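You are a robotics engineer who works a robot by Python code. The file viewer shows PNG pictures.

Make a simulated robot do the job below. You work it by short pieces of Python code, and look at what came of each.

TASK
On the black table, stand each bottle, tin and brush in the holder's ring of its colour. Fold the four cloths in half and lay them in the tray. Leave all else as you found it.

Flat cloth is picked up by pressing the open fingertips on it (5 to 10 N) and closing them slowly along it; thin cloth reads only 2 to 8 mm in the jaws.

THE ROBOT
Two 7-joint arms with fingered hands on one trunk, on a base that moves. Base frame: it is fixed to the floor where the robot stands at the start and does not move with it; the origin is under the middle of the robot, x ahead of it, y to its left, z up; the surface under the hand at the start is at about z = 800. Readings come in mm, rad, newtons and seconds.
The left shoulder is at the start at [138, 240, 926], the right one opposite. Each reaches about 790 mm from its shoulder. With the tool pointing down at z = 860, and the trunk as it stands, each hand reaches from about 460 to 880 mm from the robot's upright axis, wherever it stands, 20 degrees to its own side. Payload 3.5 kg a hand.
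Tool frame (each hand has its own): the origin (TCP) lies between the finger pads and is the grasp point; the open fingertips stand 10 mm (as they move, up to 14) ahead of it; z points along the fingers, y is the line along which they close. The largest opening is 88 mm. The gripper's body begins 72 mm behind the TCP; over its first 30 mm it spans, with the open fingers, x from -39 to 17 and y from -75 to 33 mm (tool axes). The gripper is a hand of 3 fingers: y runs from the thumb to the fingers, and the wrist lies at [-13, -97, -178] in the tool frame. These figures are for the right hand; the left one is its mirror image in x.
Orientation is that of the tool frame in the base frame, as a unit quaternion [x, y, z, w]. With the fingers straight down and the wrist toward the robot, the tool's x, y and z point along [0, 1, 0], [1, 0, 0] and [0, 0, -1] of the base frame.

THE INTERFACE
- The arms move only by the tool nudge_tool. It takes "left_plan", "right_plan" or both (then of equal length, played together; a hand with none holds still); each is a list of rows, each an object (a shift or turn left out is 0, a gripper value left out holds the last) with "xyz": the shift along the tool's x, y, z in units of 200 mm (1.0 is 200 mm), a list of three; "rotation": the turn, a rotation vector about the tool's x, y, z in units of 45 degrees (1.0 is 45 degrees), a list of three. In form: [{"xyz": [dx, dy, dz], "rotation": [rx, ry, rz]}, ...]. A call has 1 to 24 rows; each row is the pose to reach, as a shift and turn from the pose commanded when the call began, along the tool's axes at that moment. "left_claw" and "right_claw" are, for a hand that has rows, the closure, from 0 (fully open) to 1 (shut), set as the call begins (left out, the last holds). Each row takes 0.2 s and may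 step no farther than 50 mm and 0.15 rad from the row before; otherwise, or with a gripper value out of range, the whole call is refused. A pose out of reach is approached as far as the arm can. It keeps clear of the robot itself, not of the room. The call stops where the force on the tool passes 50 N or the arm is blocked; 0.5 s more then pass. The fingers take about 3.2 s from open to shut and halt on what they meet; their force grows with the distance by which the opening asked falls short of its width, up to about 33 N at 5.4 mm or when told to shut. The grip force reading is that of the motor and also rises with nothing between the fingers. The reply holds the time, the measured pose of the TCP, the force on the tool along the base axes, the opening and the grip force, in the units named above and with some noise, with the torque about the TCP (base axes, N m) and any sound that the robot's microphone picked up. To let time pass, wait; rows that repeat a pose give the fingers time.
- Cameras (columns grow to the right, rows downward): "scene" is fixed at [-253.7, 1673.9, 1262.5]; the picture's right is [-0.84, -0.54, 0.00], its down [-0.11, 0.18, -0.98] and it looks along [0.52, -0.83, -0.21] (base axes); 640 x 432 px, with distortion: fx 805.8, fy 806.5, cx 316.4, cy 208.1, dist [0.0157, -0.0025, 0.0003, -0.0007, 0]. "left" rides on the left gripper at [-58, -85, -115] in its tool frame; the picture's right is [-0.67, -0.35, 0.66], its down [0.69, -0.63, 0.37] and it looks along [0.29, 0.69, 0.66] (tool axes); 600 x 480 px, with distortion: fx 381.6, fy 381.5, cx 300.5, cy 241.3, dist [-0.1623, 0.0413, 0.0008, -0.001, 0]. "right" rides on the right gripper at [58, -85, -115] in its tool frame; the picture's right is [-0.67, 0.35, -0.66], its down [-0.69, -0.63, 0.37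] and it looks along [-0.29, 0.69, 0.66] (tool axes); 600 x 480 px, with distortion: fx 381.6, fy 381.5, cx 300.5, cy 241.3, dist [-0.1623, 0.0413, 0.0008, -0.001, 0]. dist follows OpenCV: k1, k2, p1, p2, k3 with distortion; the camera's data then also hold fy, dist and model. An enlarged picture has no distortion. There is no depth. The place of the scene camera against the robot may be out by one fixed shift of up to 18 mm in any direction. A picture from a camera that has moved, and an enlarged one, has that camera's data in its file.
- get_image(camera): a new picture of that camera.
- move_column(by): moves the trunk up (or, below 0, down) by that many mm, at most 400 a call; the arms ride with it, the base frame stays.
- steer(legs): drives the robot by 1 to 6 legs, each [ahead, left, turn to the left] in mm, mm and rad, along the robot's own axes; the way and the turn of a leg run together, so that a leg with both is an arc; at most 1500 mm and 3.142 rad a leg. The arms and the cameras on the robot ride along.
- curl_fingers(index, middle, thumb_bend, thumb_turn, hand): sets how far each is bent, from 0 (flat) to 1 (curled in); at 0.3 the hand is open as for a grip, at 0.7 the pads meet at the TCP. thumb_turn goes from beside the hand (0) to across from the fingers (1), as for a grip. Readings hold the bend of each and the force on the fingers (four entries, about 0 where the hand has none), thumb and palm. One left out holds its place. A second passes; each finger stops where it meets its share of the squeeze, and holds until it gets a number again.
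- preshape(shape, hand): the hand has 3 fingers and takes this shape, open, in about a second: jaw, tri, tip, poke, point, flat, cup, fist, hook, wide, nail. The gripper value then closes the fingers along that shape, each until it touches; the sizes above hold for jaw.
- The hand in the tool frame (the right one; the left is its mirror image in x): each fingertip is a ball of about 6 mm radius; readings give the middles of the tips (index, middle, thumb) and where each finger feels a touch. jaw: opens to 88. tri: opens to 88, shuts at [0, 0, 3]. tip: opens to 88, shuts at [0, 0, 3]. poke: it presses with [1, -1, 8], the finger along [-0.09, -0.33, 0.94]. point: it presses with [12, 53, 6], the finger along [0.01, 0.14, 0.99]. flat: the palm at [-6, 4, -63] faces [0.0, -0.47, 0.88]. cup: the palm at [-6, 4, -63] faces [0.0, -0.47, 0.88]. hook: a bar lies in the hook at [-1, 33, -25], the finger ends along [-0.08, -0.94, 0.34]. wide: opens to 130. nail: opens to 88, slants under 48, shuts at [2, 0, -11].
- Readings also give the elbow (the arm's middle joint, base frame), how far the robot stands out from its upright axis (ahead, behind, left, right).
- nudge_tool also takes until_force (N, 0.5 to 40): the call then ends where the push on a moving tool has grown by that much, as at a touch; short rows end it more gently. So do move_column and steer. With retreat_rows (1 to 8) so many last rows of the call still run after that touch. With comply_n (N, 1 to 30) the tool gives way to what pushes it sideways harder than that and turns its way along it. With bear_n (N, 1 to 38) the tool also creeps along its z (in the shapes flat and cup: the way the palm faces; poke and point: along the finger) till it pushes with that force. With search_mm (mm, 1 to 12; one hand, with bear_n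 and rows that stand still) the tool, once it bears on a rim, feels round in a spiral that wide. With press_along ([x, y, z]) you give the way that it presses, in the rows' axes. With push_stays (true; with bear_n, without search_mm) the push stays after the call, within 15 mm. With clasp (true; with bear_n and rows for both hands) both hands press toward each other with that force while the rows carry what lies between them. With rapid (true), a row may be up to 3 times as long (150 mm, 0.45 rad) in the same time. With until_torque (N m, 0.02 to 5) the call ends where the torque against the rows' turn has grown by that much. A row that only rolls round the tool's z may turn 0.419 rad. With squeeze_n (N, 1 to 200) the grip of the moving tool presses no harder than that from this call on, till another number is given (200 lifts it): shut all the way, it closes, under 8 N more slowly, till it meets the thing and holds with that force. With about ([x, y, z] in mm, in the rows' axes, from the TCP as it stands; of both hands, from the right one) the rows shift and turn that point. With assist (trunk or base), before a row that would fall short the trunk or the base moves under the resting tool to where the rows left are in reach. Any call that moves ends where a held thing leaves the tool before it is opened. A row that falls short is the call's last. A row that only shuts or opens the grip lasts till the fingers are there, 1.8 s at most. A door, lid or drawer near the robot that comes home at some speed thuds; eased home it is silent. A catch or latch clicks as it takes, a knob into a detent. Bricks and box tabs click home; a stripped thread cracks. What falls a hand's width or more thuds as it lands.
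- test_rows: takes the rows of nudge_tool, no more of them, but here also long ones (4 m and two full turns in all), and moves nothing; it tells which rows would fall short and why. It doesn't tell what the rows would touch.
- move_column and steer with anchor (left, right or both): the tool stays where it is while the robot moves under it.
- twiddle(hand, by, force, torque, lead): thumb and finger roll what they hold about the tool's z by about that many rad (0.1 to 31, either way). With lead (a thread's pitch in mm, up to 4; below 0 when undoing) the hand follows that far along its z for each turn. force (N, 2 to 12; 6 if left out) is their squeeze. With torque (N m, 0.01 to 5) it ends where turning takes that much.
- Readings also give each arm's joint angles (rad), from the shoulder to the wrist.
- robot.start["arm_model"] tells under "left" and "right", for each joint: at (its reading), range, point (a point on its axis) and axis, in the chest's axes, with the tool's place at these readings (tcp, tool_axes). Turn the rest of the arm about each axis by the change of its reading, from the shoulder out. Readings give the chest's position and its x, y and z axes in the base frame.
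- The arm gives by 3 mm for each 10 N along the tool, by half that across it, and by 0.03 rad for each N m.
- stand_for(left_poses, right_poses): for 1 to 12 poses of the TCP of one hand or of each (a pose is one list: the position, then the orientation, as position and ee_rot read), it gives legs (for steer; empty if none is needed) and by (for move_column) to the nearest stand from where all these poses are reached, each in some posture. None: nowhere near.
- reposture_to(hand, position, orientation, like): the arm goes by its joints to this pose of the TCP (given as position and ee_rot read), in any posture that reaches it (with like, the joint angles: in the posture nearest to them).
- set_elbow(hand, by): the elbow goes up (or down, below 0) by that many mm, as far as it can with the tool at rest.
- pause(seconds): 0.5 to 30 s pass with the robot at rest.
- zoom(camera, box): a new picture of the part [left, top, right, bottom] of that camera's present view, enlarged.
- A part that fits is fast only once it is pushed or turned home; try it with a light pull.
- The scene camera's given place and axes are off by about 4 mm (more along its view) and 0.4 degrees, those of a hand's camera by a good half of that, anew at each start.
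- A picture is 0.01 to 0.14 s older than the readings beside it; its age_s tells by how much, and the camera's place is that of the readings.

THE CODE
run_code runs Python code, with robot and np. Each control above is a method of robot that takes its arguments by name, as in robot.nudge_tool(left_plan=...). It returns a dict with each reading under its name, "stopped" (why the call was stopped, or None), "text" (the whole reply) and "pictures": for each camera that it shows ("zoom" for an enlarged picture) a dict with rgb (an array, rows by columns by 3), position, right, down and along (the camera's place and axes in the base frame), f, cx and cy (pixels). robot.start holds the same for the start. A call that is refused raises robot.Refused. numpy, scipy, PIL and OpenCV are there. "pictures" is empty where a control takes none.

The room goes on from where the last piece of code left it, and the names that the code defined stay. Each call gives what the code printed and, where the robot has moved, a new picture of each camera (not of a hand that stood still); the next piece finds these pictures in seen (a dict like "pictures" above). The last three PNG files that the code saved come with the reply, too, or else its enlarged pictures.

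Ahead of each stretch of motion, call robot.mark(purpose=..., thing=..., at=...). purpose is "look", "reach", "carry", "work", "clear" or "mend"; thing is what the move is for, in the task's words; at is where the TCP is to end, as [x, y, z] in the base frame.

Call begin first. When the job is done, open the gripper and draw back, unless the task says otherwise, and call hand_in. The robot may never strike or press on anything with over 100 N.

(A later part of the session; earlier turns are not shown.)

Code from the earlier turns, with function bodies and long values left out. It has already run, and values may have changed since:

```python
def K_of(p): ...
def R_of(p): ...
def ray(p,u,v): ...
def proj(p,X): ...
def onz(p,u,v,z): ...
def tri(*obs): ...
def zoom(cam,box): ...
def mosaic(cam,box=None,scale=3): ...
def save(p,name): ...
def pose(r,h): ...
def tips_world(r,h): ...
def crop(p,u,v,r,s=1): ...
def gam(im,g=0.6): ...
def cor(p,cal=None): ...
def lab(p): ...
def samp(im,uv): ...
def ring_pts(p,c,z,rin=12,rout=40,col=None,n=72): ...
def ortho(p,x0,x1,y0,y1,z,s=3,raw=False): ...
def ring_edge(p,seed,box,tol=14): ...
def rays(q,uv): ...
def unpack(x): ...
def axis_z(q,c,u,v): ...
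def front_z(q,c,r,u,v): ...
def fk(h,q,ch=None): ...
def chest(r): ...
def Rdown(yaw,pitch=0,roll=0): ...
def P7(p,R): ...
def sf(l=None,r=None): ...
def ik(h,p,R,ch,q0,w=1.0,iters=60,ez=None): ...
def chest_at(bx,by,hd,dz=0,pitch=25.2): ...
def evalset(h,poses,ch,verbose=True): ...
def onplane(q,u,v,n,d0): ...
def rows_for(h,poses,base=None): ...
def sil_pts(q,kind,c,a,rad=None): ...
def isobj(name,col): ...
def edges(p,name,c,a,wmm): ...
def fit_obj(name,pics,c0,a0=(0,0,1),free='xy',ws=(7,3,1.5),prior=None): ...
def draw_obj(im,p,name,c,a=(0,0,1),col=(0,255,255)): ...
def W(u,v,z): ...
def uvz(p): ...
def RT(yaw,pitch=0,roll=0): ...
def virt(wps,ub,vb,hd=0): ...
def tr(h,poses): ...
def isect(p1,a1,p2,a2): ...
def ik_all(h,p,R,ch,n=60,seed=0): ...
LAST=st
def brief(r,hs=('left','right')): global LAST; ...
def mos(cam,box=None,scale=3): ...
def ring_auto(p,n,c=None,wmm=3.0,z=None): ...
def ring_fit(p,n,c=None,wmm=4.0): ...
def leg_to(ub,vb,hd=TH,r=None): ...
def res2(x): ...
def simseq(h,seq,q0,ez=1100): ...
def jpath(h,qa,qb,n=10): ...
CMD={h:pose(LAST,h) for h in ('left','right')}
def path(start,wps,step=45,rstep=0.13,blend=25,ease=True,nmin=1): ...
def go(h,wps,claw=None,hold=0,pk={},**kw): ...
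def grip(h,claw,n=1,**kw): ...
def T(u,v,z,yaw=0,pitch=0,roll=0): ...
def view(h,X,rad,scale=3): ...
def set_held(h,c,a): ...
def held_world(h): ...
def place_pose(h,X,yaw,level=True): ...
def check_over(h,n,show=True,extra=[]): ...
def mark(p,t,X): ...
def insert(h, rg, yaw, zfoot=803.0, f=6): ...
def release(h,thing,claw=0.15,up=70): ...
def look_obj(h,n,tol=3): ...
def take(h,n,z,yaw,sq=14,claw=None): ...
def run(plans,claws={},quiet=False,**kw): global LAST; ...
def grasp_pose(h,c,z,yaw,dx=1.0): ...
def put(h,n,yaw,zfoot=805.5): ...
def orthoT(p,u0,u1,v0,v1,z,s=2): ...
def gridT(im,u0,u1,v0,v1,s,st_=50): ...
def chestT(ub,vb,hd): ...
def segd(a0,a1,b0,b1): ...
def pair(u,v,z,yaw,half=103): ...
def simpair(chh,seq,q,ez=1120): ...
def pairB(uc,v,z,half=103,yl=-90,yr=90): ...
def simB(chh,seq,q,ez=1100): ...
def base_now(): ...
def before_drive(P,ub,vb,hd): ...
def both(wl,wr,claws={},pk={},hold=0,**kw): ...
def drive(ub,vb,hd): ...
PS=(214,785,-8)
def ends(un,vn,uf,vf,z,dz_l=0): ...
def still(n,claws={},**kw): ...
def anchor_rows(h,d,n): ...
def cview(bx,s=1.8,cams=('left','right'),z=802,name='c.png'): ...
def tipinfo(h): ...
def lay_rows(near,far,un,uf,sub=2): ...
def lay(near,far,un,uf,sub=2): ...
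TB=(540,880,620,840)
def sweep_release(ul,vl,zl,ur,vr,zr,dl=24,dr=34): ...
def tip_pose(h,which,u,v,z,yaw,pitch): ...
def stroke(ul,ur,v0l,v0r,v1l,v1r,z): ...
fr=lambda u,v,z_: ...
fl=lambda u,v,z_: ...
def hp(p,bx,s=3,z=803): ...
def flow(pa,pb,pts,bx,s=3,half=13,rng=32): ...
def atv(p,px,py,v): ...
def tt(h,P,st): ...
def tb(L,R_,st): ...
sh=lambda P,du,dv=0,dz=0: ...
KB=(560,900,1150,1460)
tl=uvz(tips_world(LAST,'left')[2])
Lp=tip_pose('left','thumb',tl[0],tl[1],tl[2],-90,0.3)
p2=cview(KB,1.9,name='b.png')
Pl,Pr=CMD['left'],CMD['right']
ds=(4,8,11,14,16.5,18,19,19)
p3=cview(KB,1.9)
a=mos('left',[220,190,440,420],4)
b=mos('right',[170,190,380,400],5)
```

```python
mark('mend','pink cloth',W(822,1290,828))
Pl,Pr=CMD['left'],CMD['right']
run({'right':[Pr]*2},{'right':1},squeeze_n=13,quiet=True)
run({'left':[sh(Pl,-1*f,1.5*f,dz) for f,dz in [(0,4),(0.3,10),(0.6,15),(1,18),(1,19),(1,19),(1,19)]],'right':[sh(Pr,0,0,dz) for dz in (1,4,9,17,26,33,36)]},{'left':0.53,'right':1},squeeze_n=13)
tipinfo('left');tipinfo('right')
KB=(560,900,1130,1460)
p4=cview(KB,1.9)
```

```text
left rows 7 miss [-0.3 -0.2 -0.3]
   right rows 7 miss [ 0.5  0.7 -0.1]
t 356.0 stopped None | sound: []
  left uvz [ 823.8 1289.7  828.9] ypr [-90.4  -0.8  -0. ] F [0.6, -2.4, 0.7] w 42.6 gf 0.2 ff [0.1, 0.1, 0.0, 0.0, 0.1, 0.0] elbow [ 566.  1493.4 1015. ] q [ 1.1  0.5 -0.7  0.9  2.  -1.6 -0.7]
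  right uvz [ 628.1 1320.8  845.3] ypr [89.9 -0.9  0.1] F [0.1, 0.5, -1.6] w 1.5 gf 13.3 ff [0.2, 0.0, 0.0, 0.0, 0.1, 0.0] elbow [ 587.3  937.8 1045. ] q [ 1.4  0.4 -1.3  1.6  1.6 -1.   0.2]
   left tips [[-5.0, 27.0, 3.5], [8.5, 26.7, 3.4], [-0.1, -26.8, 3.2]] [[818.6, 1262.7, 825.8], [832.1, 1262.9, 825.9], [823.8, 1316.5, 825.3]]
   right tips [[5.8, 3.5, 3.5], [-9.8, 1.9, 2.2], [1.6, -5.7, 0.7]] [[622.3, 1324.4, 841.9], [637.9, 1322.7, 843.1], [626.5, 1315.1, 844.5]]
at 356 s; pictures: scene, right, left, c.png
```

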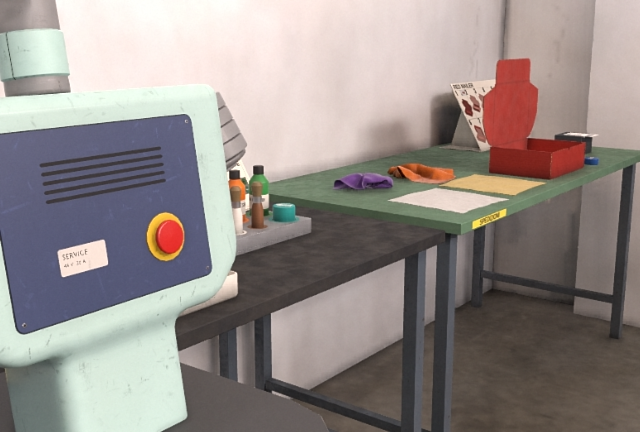

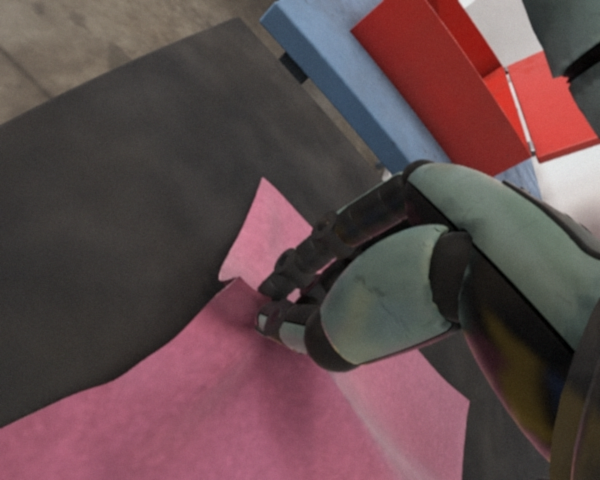

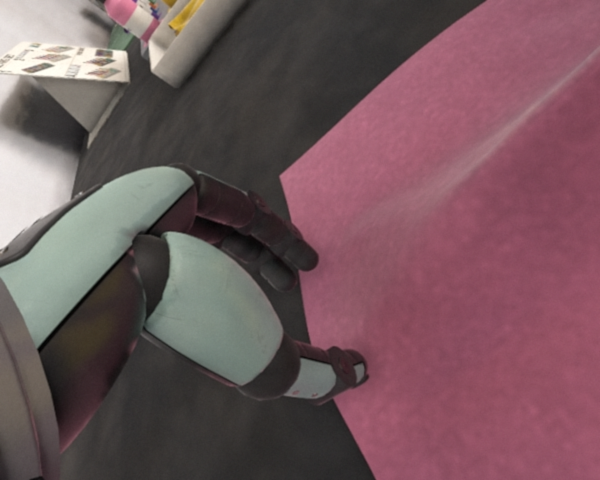

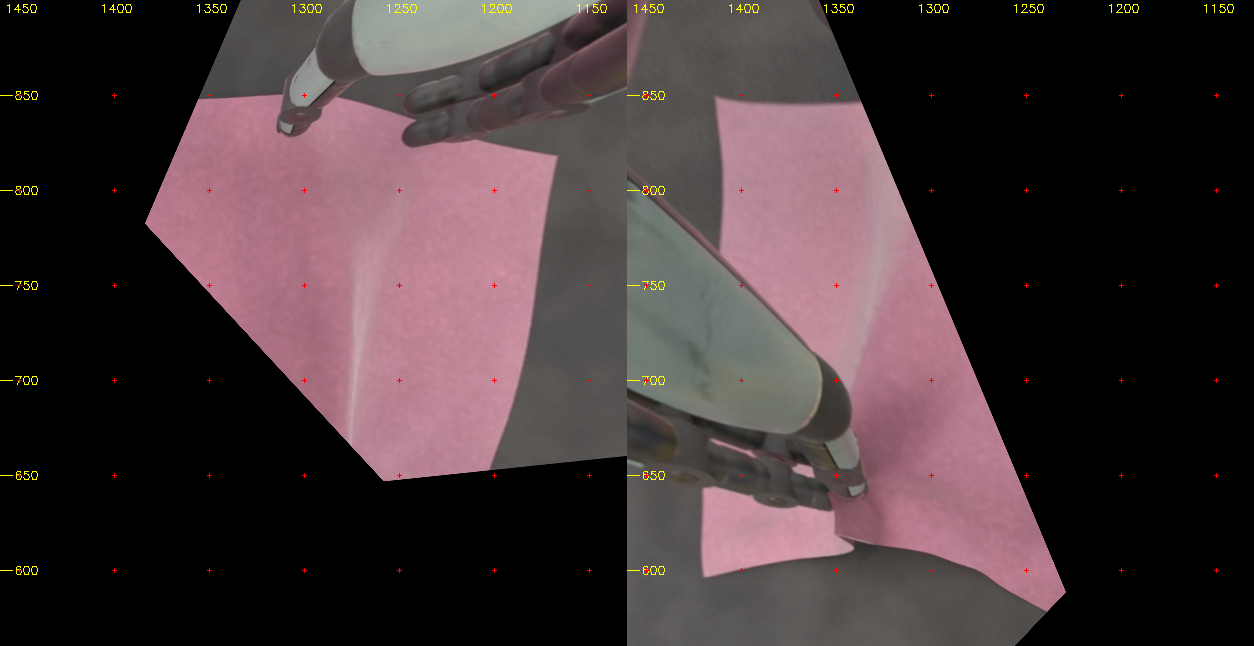

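```python
mark('work','pink cloth',W(815,1270,811))
go('left',[T(816,1288,813.5,-90,0.1)],claw=0.52,pk=dict(step=10),quiet=True)
run({'left':[CMD['left']]*3},{'left':0.51},bear_n=7)
tipinfo('left')
Pl=CMD['left']
run({'left':[sh(Pl,-d/13*1.5,-d) for d in (4,8,11,13,13)]},{'left':0.70},bear_n=7,squeeze_n=15)
tipinfo('left')
p5=cview(KB,1.9)
```

```text
left rows 3 miss [-0.1 -0.2 -2.1]
t 357.9 stopped None | sound: []
  left uvz [ 815.9 1287.8  811.4] ypr [-90.   -0.1   0.1] F [1.8, -2.3, 6.2] w 42.9 gf 0.1 ff [0.0, 0.0, 0.1, 0.0, 0.0, 0.0] elbow [ 559.7 1495.8 1004. ] q [ 1.1  0.5 -0.7  1.   2.  -1.6 -0.7]
   left tips [[-5.0, 27.0, 3.5], [8.5, 26.7, 3.4], [0.6, -28.0, 2.7]] [[810.9, 1260.8, 807.9], [824.4, 1261.1, 808.1], [816.5, 1315.8, 808.6]]
   left rows 5 miss [-0.4 -0.5 -1.8]
t 359.4 stopped None | sound: []
  left uvz [ 814.  1274.2  809.6] ypr [-90.   -0.1   0.1] F [1.1, -4.2, 4.5] w 18.6 gf 3.6 ff [0.0, 0.1, 0.0, 0.1, 0.0, 0.0] elbow [ 561.4 1488.9 1003. ] q [ 1.1  0.5 -0.7  1.   1.9 -1.5 -0.7]
   left tips [[-4.1, 9.6, 0.8], [9.6, 13.4, 1.6], [-1.5, -8.0, -1.8]] [[809.9, 1264.6, 808.8], [823.6, 1260.8, 808.0], [812.5, 1282.2, 811.4]]
at 360 s; pictures: scene, left, c.png
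```

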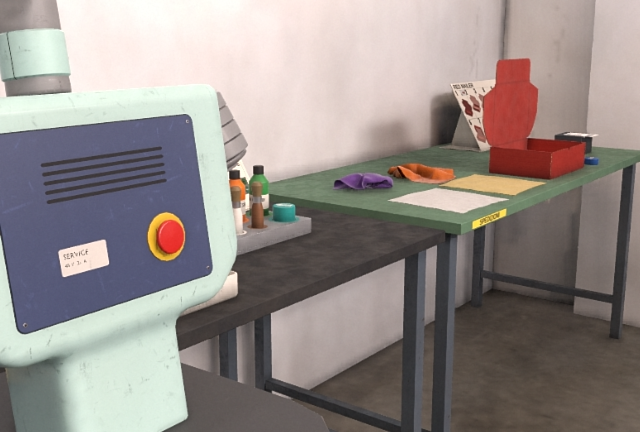

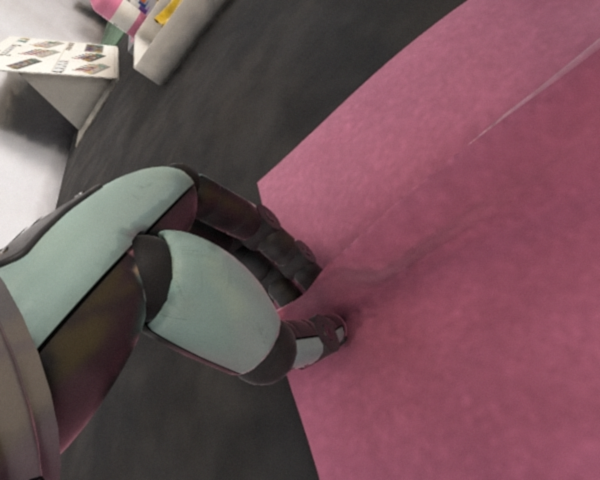

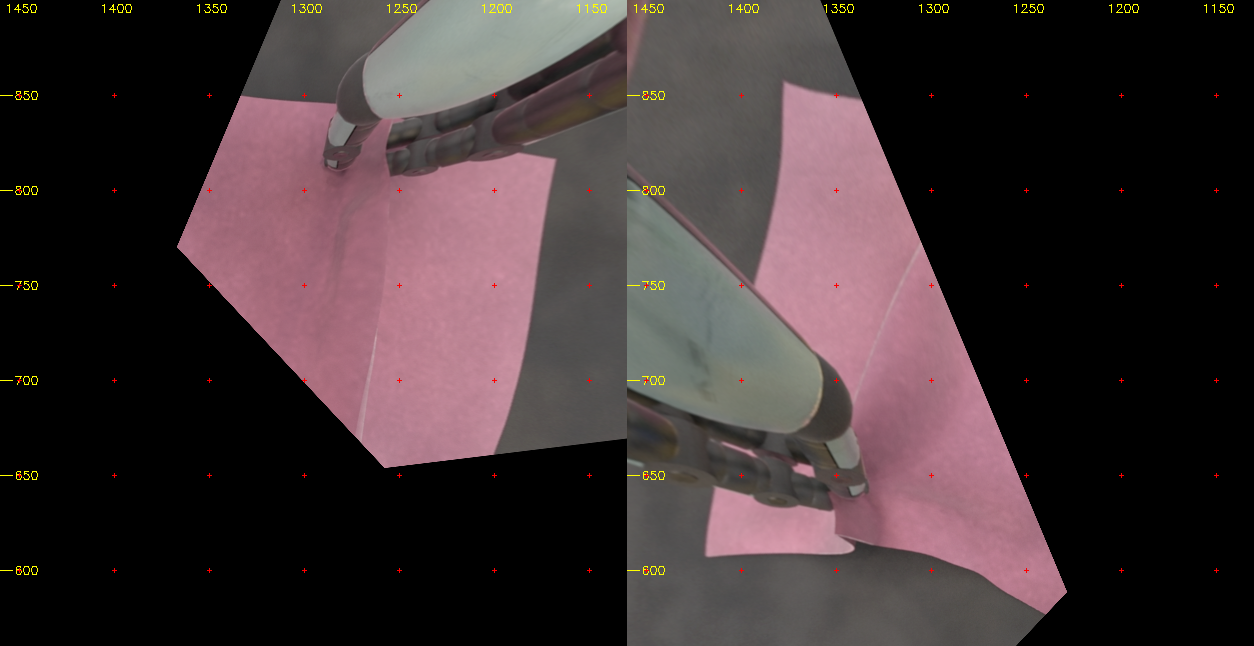

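```python
Pl=CMD['left']
run({'left':[sh(Pl,0,-d) for d in (2,3,3,3)]},{'left':0.93},bear_n=6,squeeze_n=14)
tipinfo('left')
mark('carry','pink cloth',W(815,1282,865))
Pl,Pr=CMD['left'],CMD['right']
dz=[0.5,3,8,16,28,42,54]
run({'left':[sh(Pl,d/54*1,d/54*12,d) for d in dz],'right':[sh(Pr,-d/54*6,-d/54*8,max(0,d-36)) for d in dz]},{'left':1,'right':1},squeeze_n=13)
tipinfo('left');tipinfo('right')
p6=cview(KB,1.9)
```

```text
left rows 4 miss [0.2 0.7 0.5]
t 361.0 stopped None | sound: []
  left uvz [ 814.3 1271.9  810.1] ypr [-90.   -0.2   0.1] F [1.1, -2.7, 7.6] w 8.0 gf 13.6 ff [0.1, 0.0, 0.0, 0.0, 0.0, 0.0] elbow [ 561.6 1486.9 1003. ] q [ 1.1  0.5 -0.7  1.   1.9 -1.5 -0.7]
   left tips [[-5.2, 5.4, 2.4], [9.0, 6.5, 2.3], [-1.3, -5.9, 0.0]] [[809.1, 1266.5, 807.7], [823.3, 1265.4, 807.8], [813.0, 1277.8, 810.1]]
   left rows 7 miss [-0.4 -0.2 -2.2]
   right rows 7 miss [ 0.3 -0.1 -0.3]
t 362.9 stopped None | sound: []
  left uvz [ 814.8 1283.7  861.9] ypr [-90.   -0.1  -0. ] F [0.1, -1.6, 1.3] w 4.9 gf 13.4 ff [0.0, 0.0, 0.0, 0.0, 0.0, 0.1] elbow [ 565.7 1506.4 1023. ] q [ 1.2  0.6 -0.7  1.1  2.  -1.6 -0.6]
  right uvz [ 621.8 1312.   863.1] ypr [89.9 -0.9  0.1] F [-0.6, 0.4, -2.2] w 1.5 gf 12.9 ff [0.1, 0.1, 0.2, 0.0, 0.1, 0.0] elbow [ 590.3  928.  1056. ] q [ 1.4  0.4 -1.3  1.7  1.6 -1.   0.2]
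   left tips [[-3.8, 5.3, 2.9], [9.4, 5.5, 2.0], [-0.2, -5.8, 0.8]] [[811.0, 1278.4, 859.0], [824.2, 1278.2, 859.9], [814.6, 1289.5, 861.1]]
   right tips [[5.8, 3.5, 3.5], [-9.8, 1.9, 2.2], [1.6, -5.7, 0.7]] [[616.0, 1315.6, 859.7], [631.6, 1314.0, 860.9], [620.2, 1306.4, 862.3]]
at 363 s; pictures: scene, right, left, c.png
```

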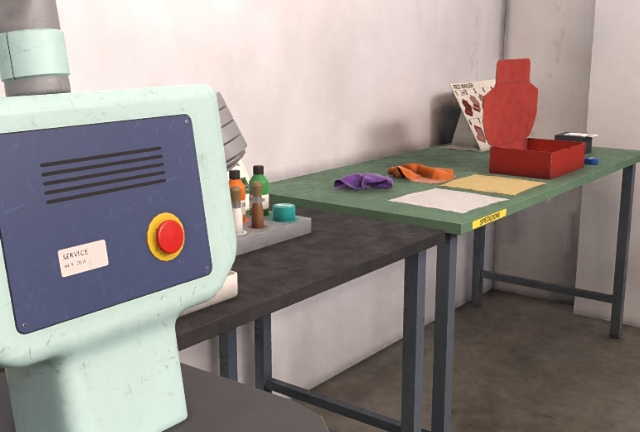

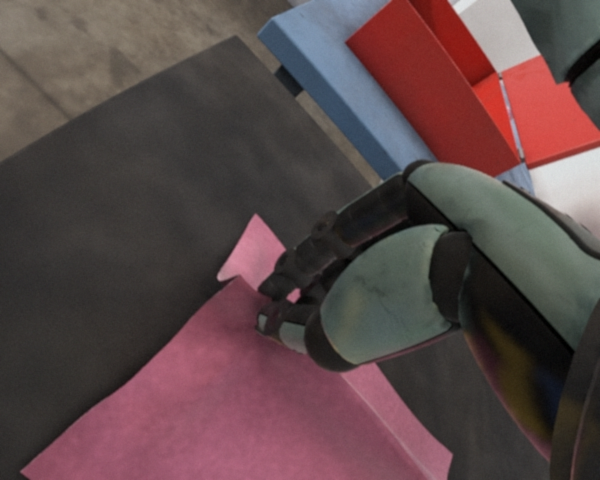

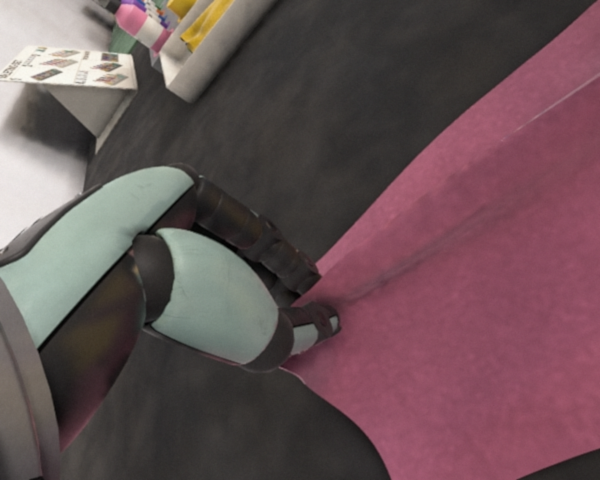

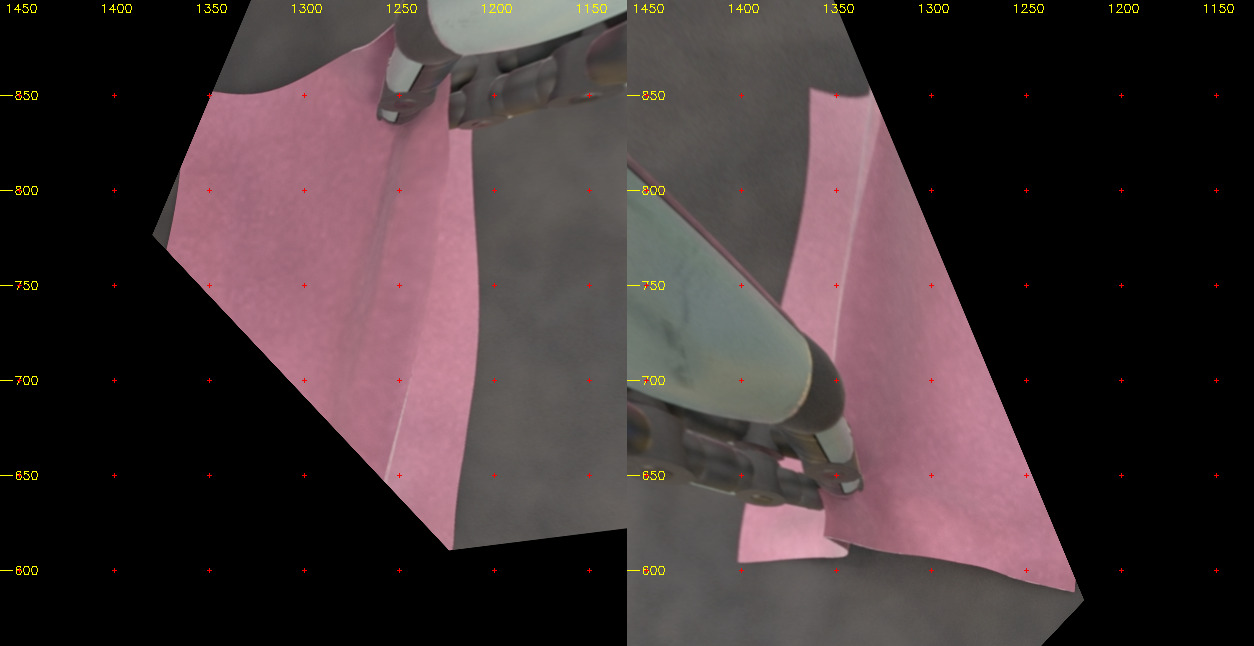

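```python
mark('carry','pink cloth',W(808,790,824))
L=before_drive(T(808,678,987,-90),*PS); R_=before_drive(T(613,678,987,90),*PS)
print(uvz(L[0]),uvz(R_[0]))
both([T(816,1280,935,-90),L],[T(622,1298,935,90),R_],pk=dict(step=32,blend=[45]))
r=drive(*PS)
ps_=mos('scene',[10,160,240,335],5)
save(gam(ps_['rgb'],0.8),'d.png')
```

```text
[ 828.7 1163.1  987. ] [ 635.7 1135.5  987. ]
   left rows 9 miss [-0.1 -0.5 -2.2]
   right rows 9 miss [ 0.2  0.2 -0.1]
t 365.7 stopped None | sound: []
  left uvz [ 828.6 1162.6  984.8] ypr [-81.8   0.4  -0.1] F [-0.2, -2.0, 1.8] w 4.9 gf 12.8 ff [0.1, 0.1, 0.0, 0.0, 0.1, 0.1] elbow [ 601.3 1430.5 1099. ] q [ 1.5  0.4 -0.7  1.   2.  -1.6 -0.2]
  right uvz [ 635.9 1135.7  986.9] ypr [98.1  0.1  0.1] F [0.4, 0.6, 0.2] w 1.5 gf 13.2 ff [0.0, 0.1, 0.0, 0.0, 0.0, 0.0] elbow [ 550.8  777.5 1135. ] q [ 1.4  1.  -1.   2.   2.2 -1.3 -0.1]
t 368.8 stopped None | sound: []
  left uvz [805.9 673.5 984.9] ypr [-89.9   0.5  -0.1] F [-0.8, -1.2, 2.3] w 4.9 gf 13.2 ff [0.0, 0.0, 0.0, 0.0, 0.0, 0.0] elbow [ 619.1  972.1 1099. ] q [ 1.5  0.4 -0.7  1.   2.  -1.6 -0.2]
  right uvz [611.3 674.4 986.8] ypr [89.9 -0.   0.1] F [2.1, 0.6, -0.3] w 1.5 gf 13.3 ff [0.0, 0.0, 0.0, 0.0, 0.1, 0.1] elbow [ 476.8  333.1 1135. ] q [ 1.4  1.  -1.   2.   2.2 -1.3 -0.1]
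base [212.9 782.7   0. ] -8.150987083139757
at 370 s; pictures: scene, right, left, d.png
```

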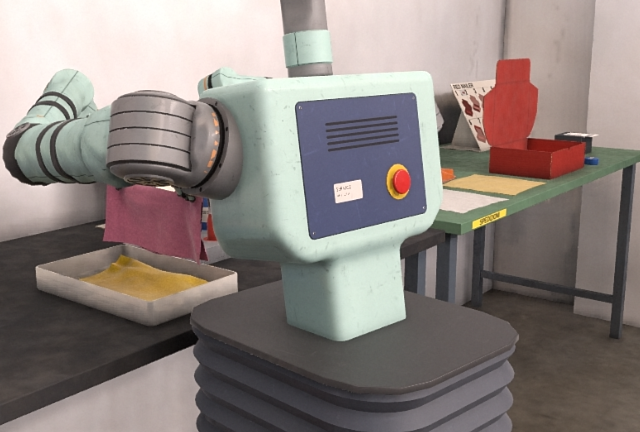

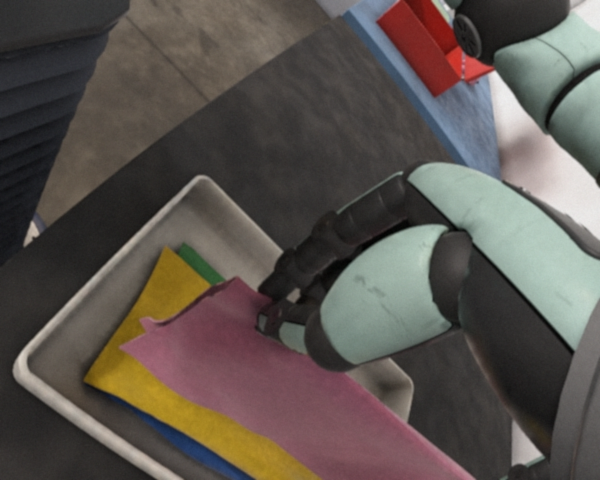

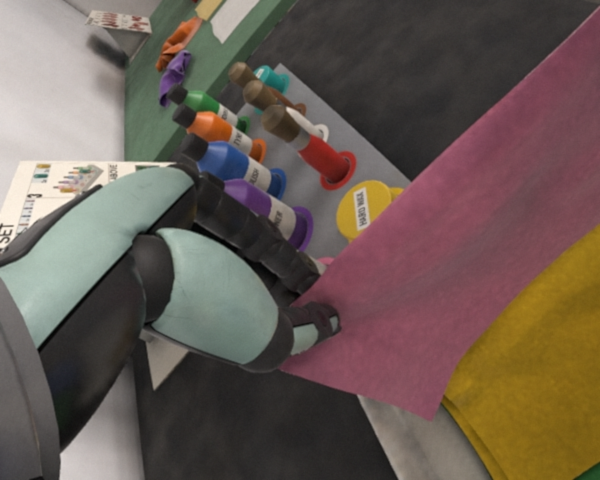

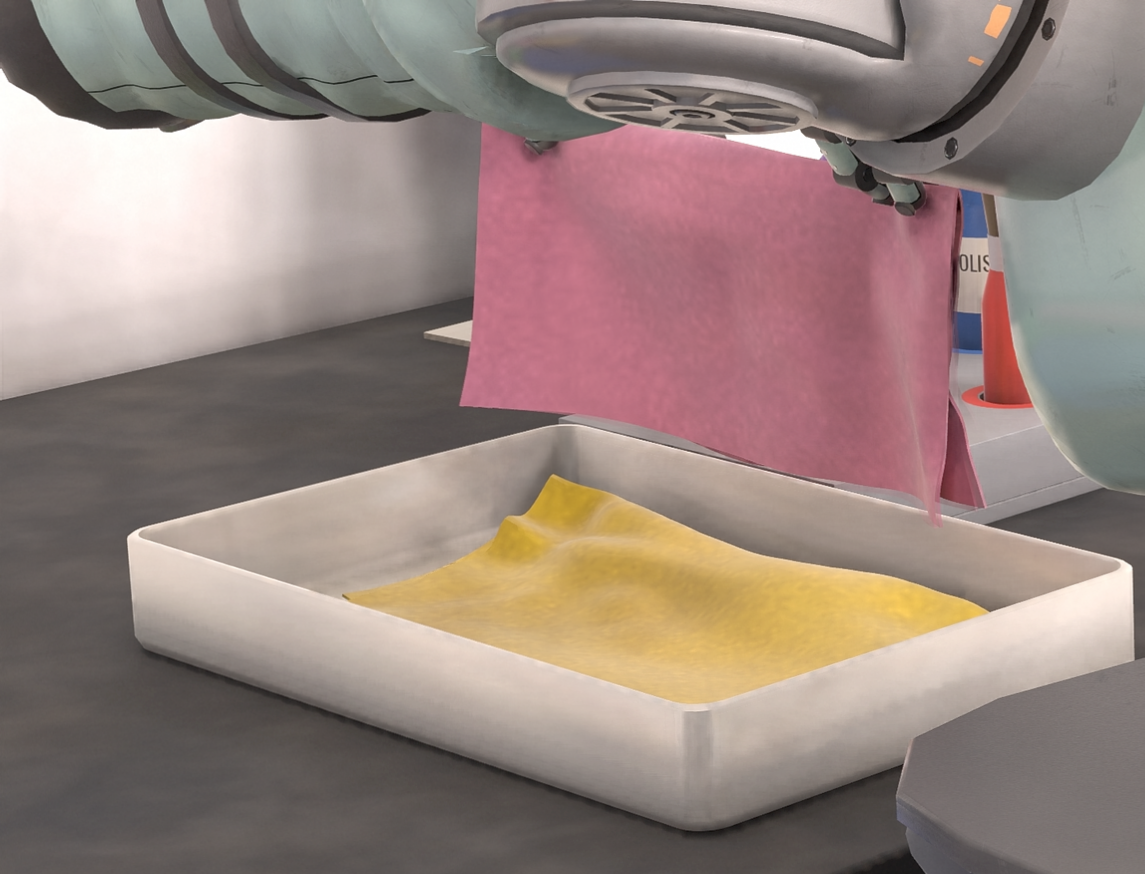

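```python
q=cor(ps_)
for px,v in [((460,405),680),((940,527),690),((985,505),668),((700,445),676),((553,474),655),((590,540),700),((700,540),690),((890,578),680),((985,612),650),((505,517),690)]: print(px,atv(q,*px,v))
a=mos('right',[90,270,260,400],6); save(gam(a['rgb'],0.8),'d.png')
```

```text
(460, 405) [868. 680. 866.]
(940, 527) [584. 690. 868.]
(985, 505) [584. 668. 872.]
(700, 445) [728. 676. 872.]
(553, 474) [844. 655. 836.]
(590, 540) [766. 700. 833.]
(700, 540) [714. 690. 840.]
(890, 578) [622. 680. 840.]
(985, 612) [604. 650. 823.]
(505, 517) [831. 690. 828.]
at 371 s; pictures: d.png
```

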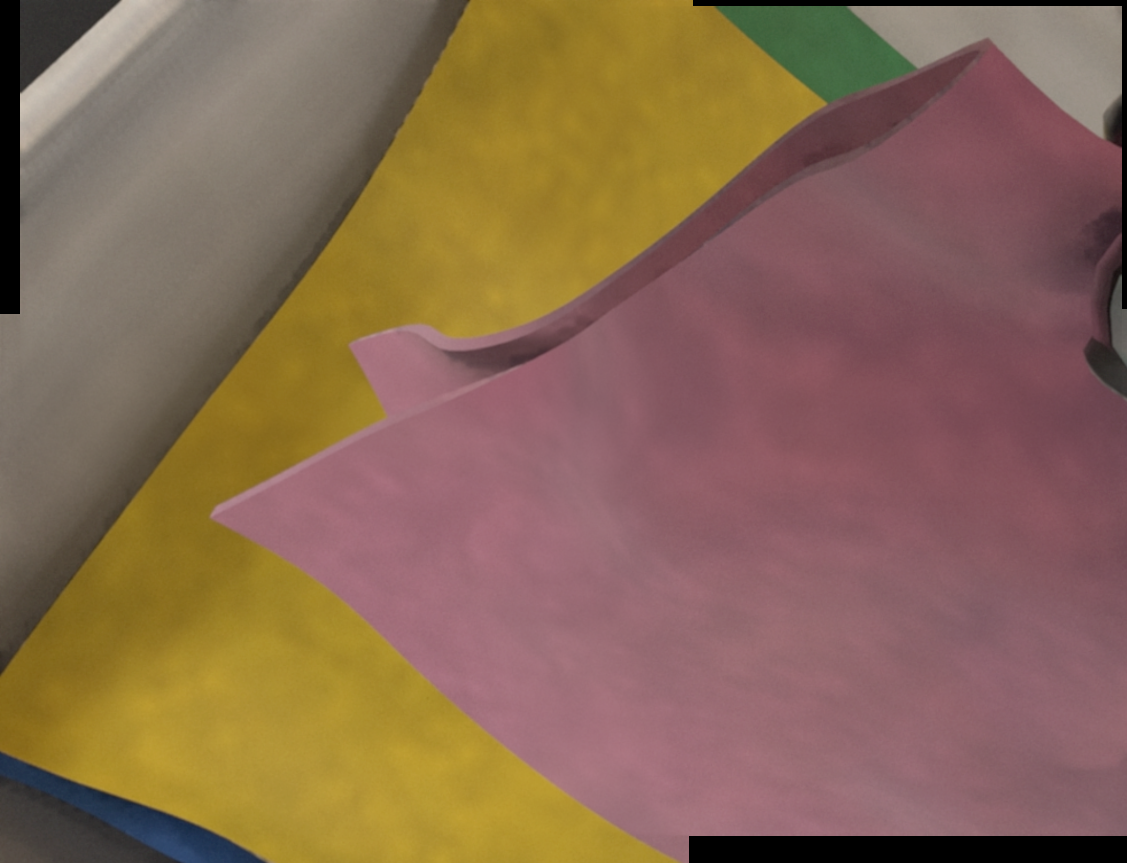

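```python
mark('carry','pink cloth',W(807,792,826))
pts=[(658,972),(660,956),(686,944),(716,931),(742,912),(763,888),(780,860),(790,838),(792,826)]
lay(pts,pts,612,807)
tipinfo('left');tipinfo('right')
p_=cview(TB,2.2,z=818)
save(gam(mos('scene',[30,235,240,345],5)['rgb'],0.7),'d.png')
```

```text
every row is in reach
   left rows 18 miss [0.  0.6 0.1]
   right rows 18 miss [-0.   0.5  0.5]
t 375.7 stopped None | sound: []
  left uvz [807.  792.6 826.1] ypr [-89.9  -0.1   0.1] F [-2.0, -1.9, 2.4] w 4.9 gf 13.4 ff [0.1, 0.0, 0.0, 0.1, 0.0, 0.0] elbow [ 583.4 1059.  1001. ] q [ 1.1  0.6 -0.7  1.1  1.9 -1.5 -0.5]
  right uvz [612.  792.5 826.5] ypr [89.9  0.1  0.1] F [1.0, 0.6, 2.5] w 1.5 gf 12.7 ff [0.0, 0.1, 0.0, 0.0, 0.1, 0.0] elbow [ 512.4  431.1 1028. ] q [ 1.2  0.5 -1.2  1.7  1.7 -1.1 -0.1]
   left tips [[-3.8, 5.3, 2.9], [9.4, 5.5, 2.0], [-0.2, -5.8, 0.8]] [[803.2, 787.3, 823.2], [816.4, 787.1, 824.1], [806.8, 798.4, 825.3]]
   right tips [[5.8, 3.5, 3.5], [-9.8, 1.9, 2.2], [1.6, -5.7, 0.7]] [[606.2, 796.0, 823.0], [621.8, 794.4, 824.3], [610.4, 786.8, 825.8]]
at 376 s; pictures: scene, right, left, c.png, d.png
```

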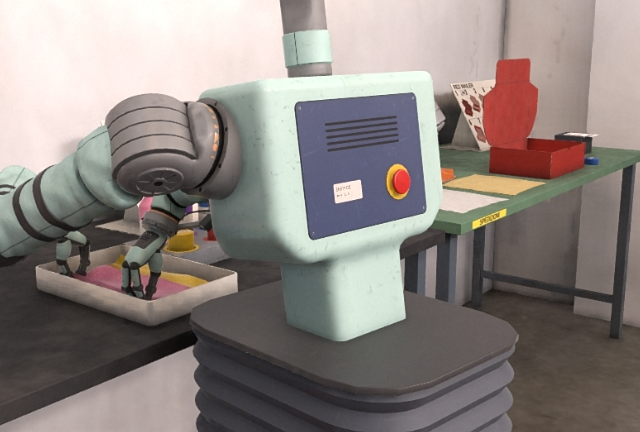

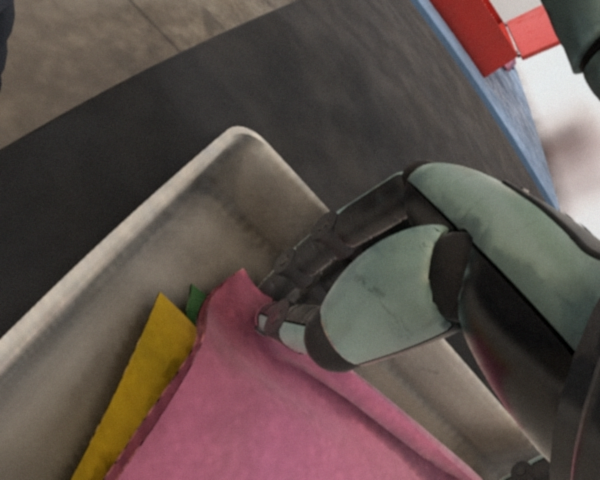

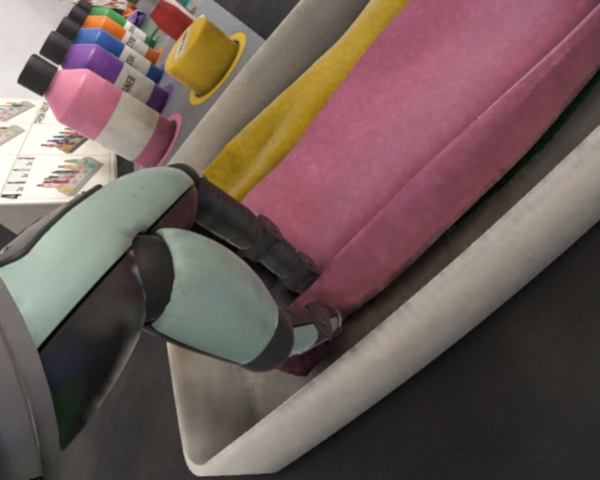

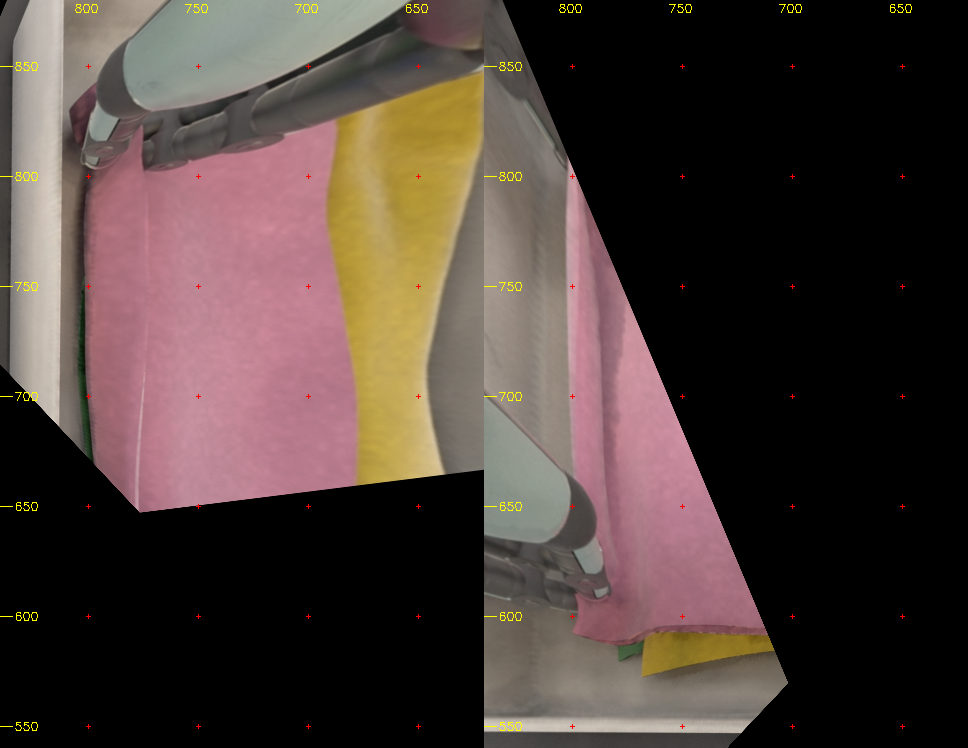

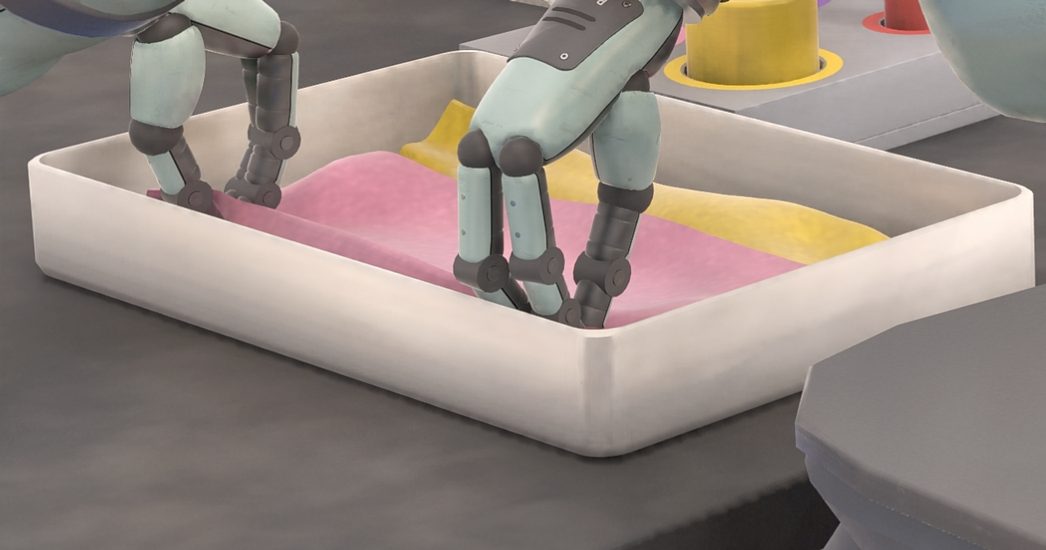

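```python
mark('clear','pink cloth',W(790,770,925))
L=[T(807,v,z,-90) for v,z in [(792,824),(792,823),(794,824),(797,826),(800,830),(803,837),(803,853),(797,880),(785,908),(772,925),(768,930)]]
R_=[T(612,v,z,90) for v,z in [(791,824),(790,823),(791,824),(793,826),(796,830),(799,837),(799,853),(790,880),(770,908),(748,925),(740,930)]]
t_=robot.test_rows(left_plan=rows_for('left',L),right_plan=rows_for('right',R_))['text'].split('\n')[0]; print(t_); assert 'every row' in t_
run({'left':L,'right':R_},{'left':0.81,'right':0.83})
p_=cview(TB,2.2,z=818)
save(gam(mos('scene',[30,235,240,345],5)['rgb'],0.7),'d.png')
```

```text
every row is in reach
   left rows 11 miss [-0.1  0.6  0.2]
   right rows 11 miss [-0.   0.6  0.1]
t 378.9 stopped None | sound: []
  left uvz [806.9 768.6 930.2] ypr [-89.9  -0.    0.1] F [0.1, -1.8, 0.6] w 16.3 gf 0.0 ff [0.0, 0.1, 0.0, 0.0, 0.0, 0.1] elbow [ 606.  1054.2 1053. ] q [ 1.3  0.6 -0.7  1.2  2.  -1.6 -0.3]
  right uvz [612.  740.6 930.1] ypr [89.9  0.1  0.1] F [1.3, 0.9, -0.9] w 14.8 gf 0.1 ff [0.0, 0.0, 0.0, 0.1, 0.0, 0.0] elbow [ 508.3  380.4 1096. ] q [ 1.4  0.8 -1.1  1.9  2.  -1.2 -0. ]
at 379 s; pictures: scene, right, left, c.png, d.png
```

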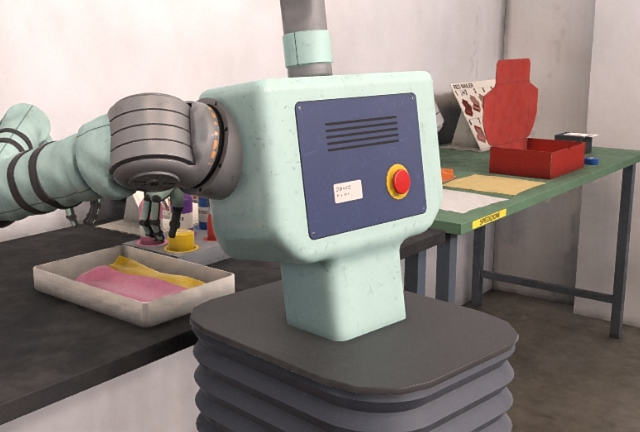

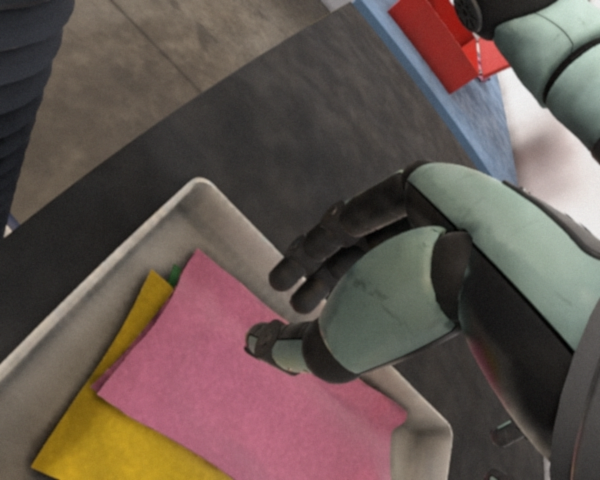

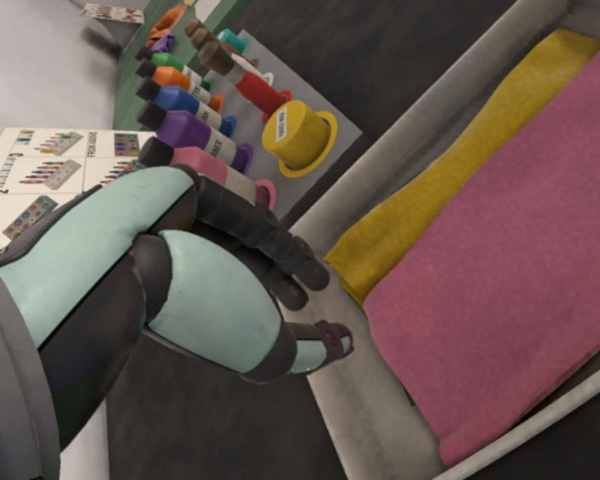

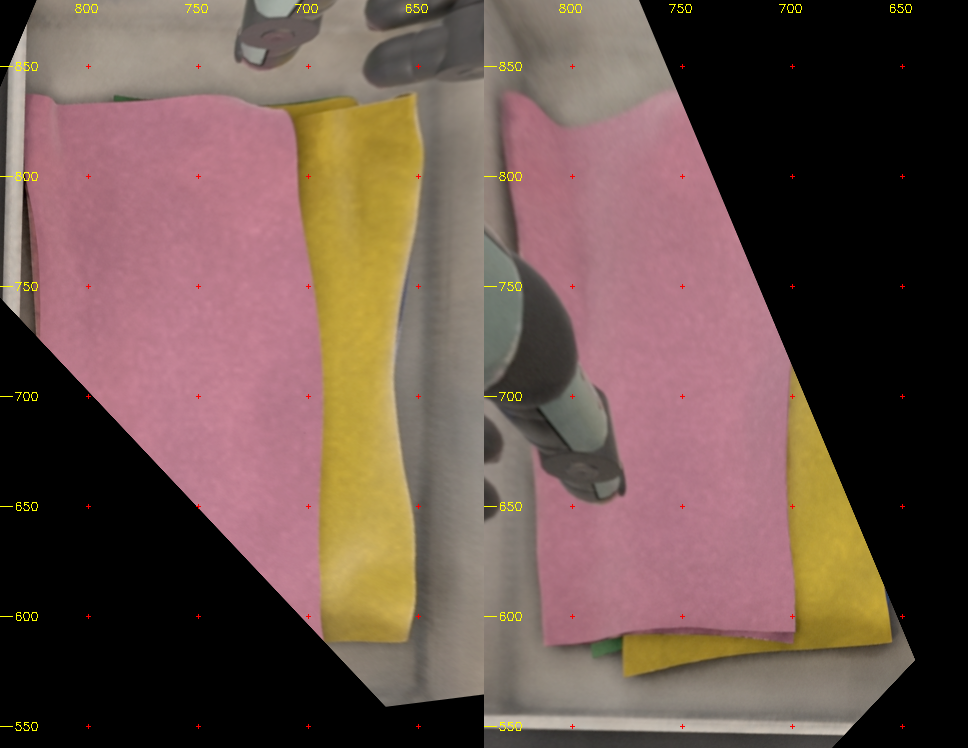

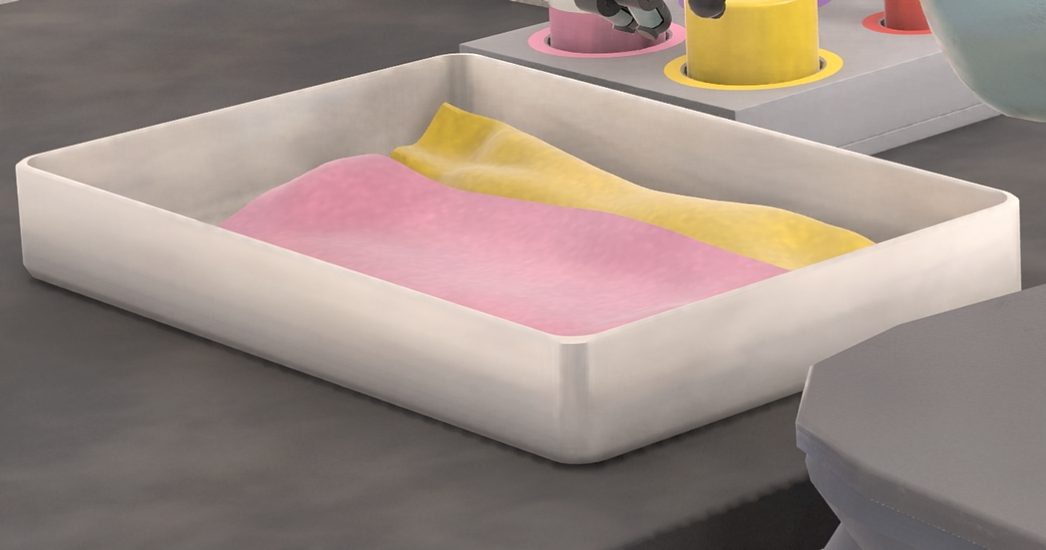

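```python
a=mos('left',[310,230,480,480],5); save(gam(a['rgb'],0.65),'a.png')
b=mos('right',[70,230,240,430],5); save(gam(b['rgb'],0.65),'b.png')
c=mos('scene',[65,248,145,300],10); save(gam(c['rgb'],0.9),'c.png')
```

```text
at 379 s; pictures: a.png, b.png, c.png
```

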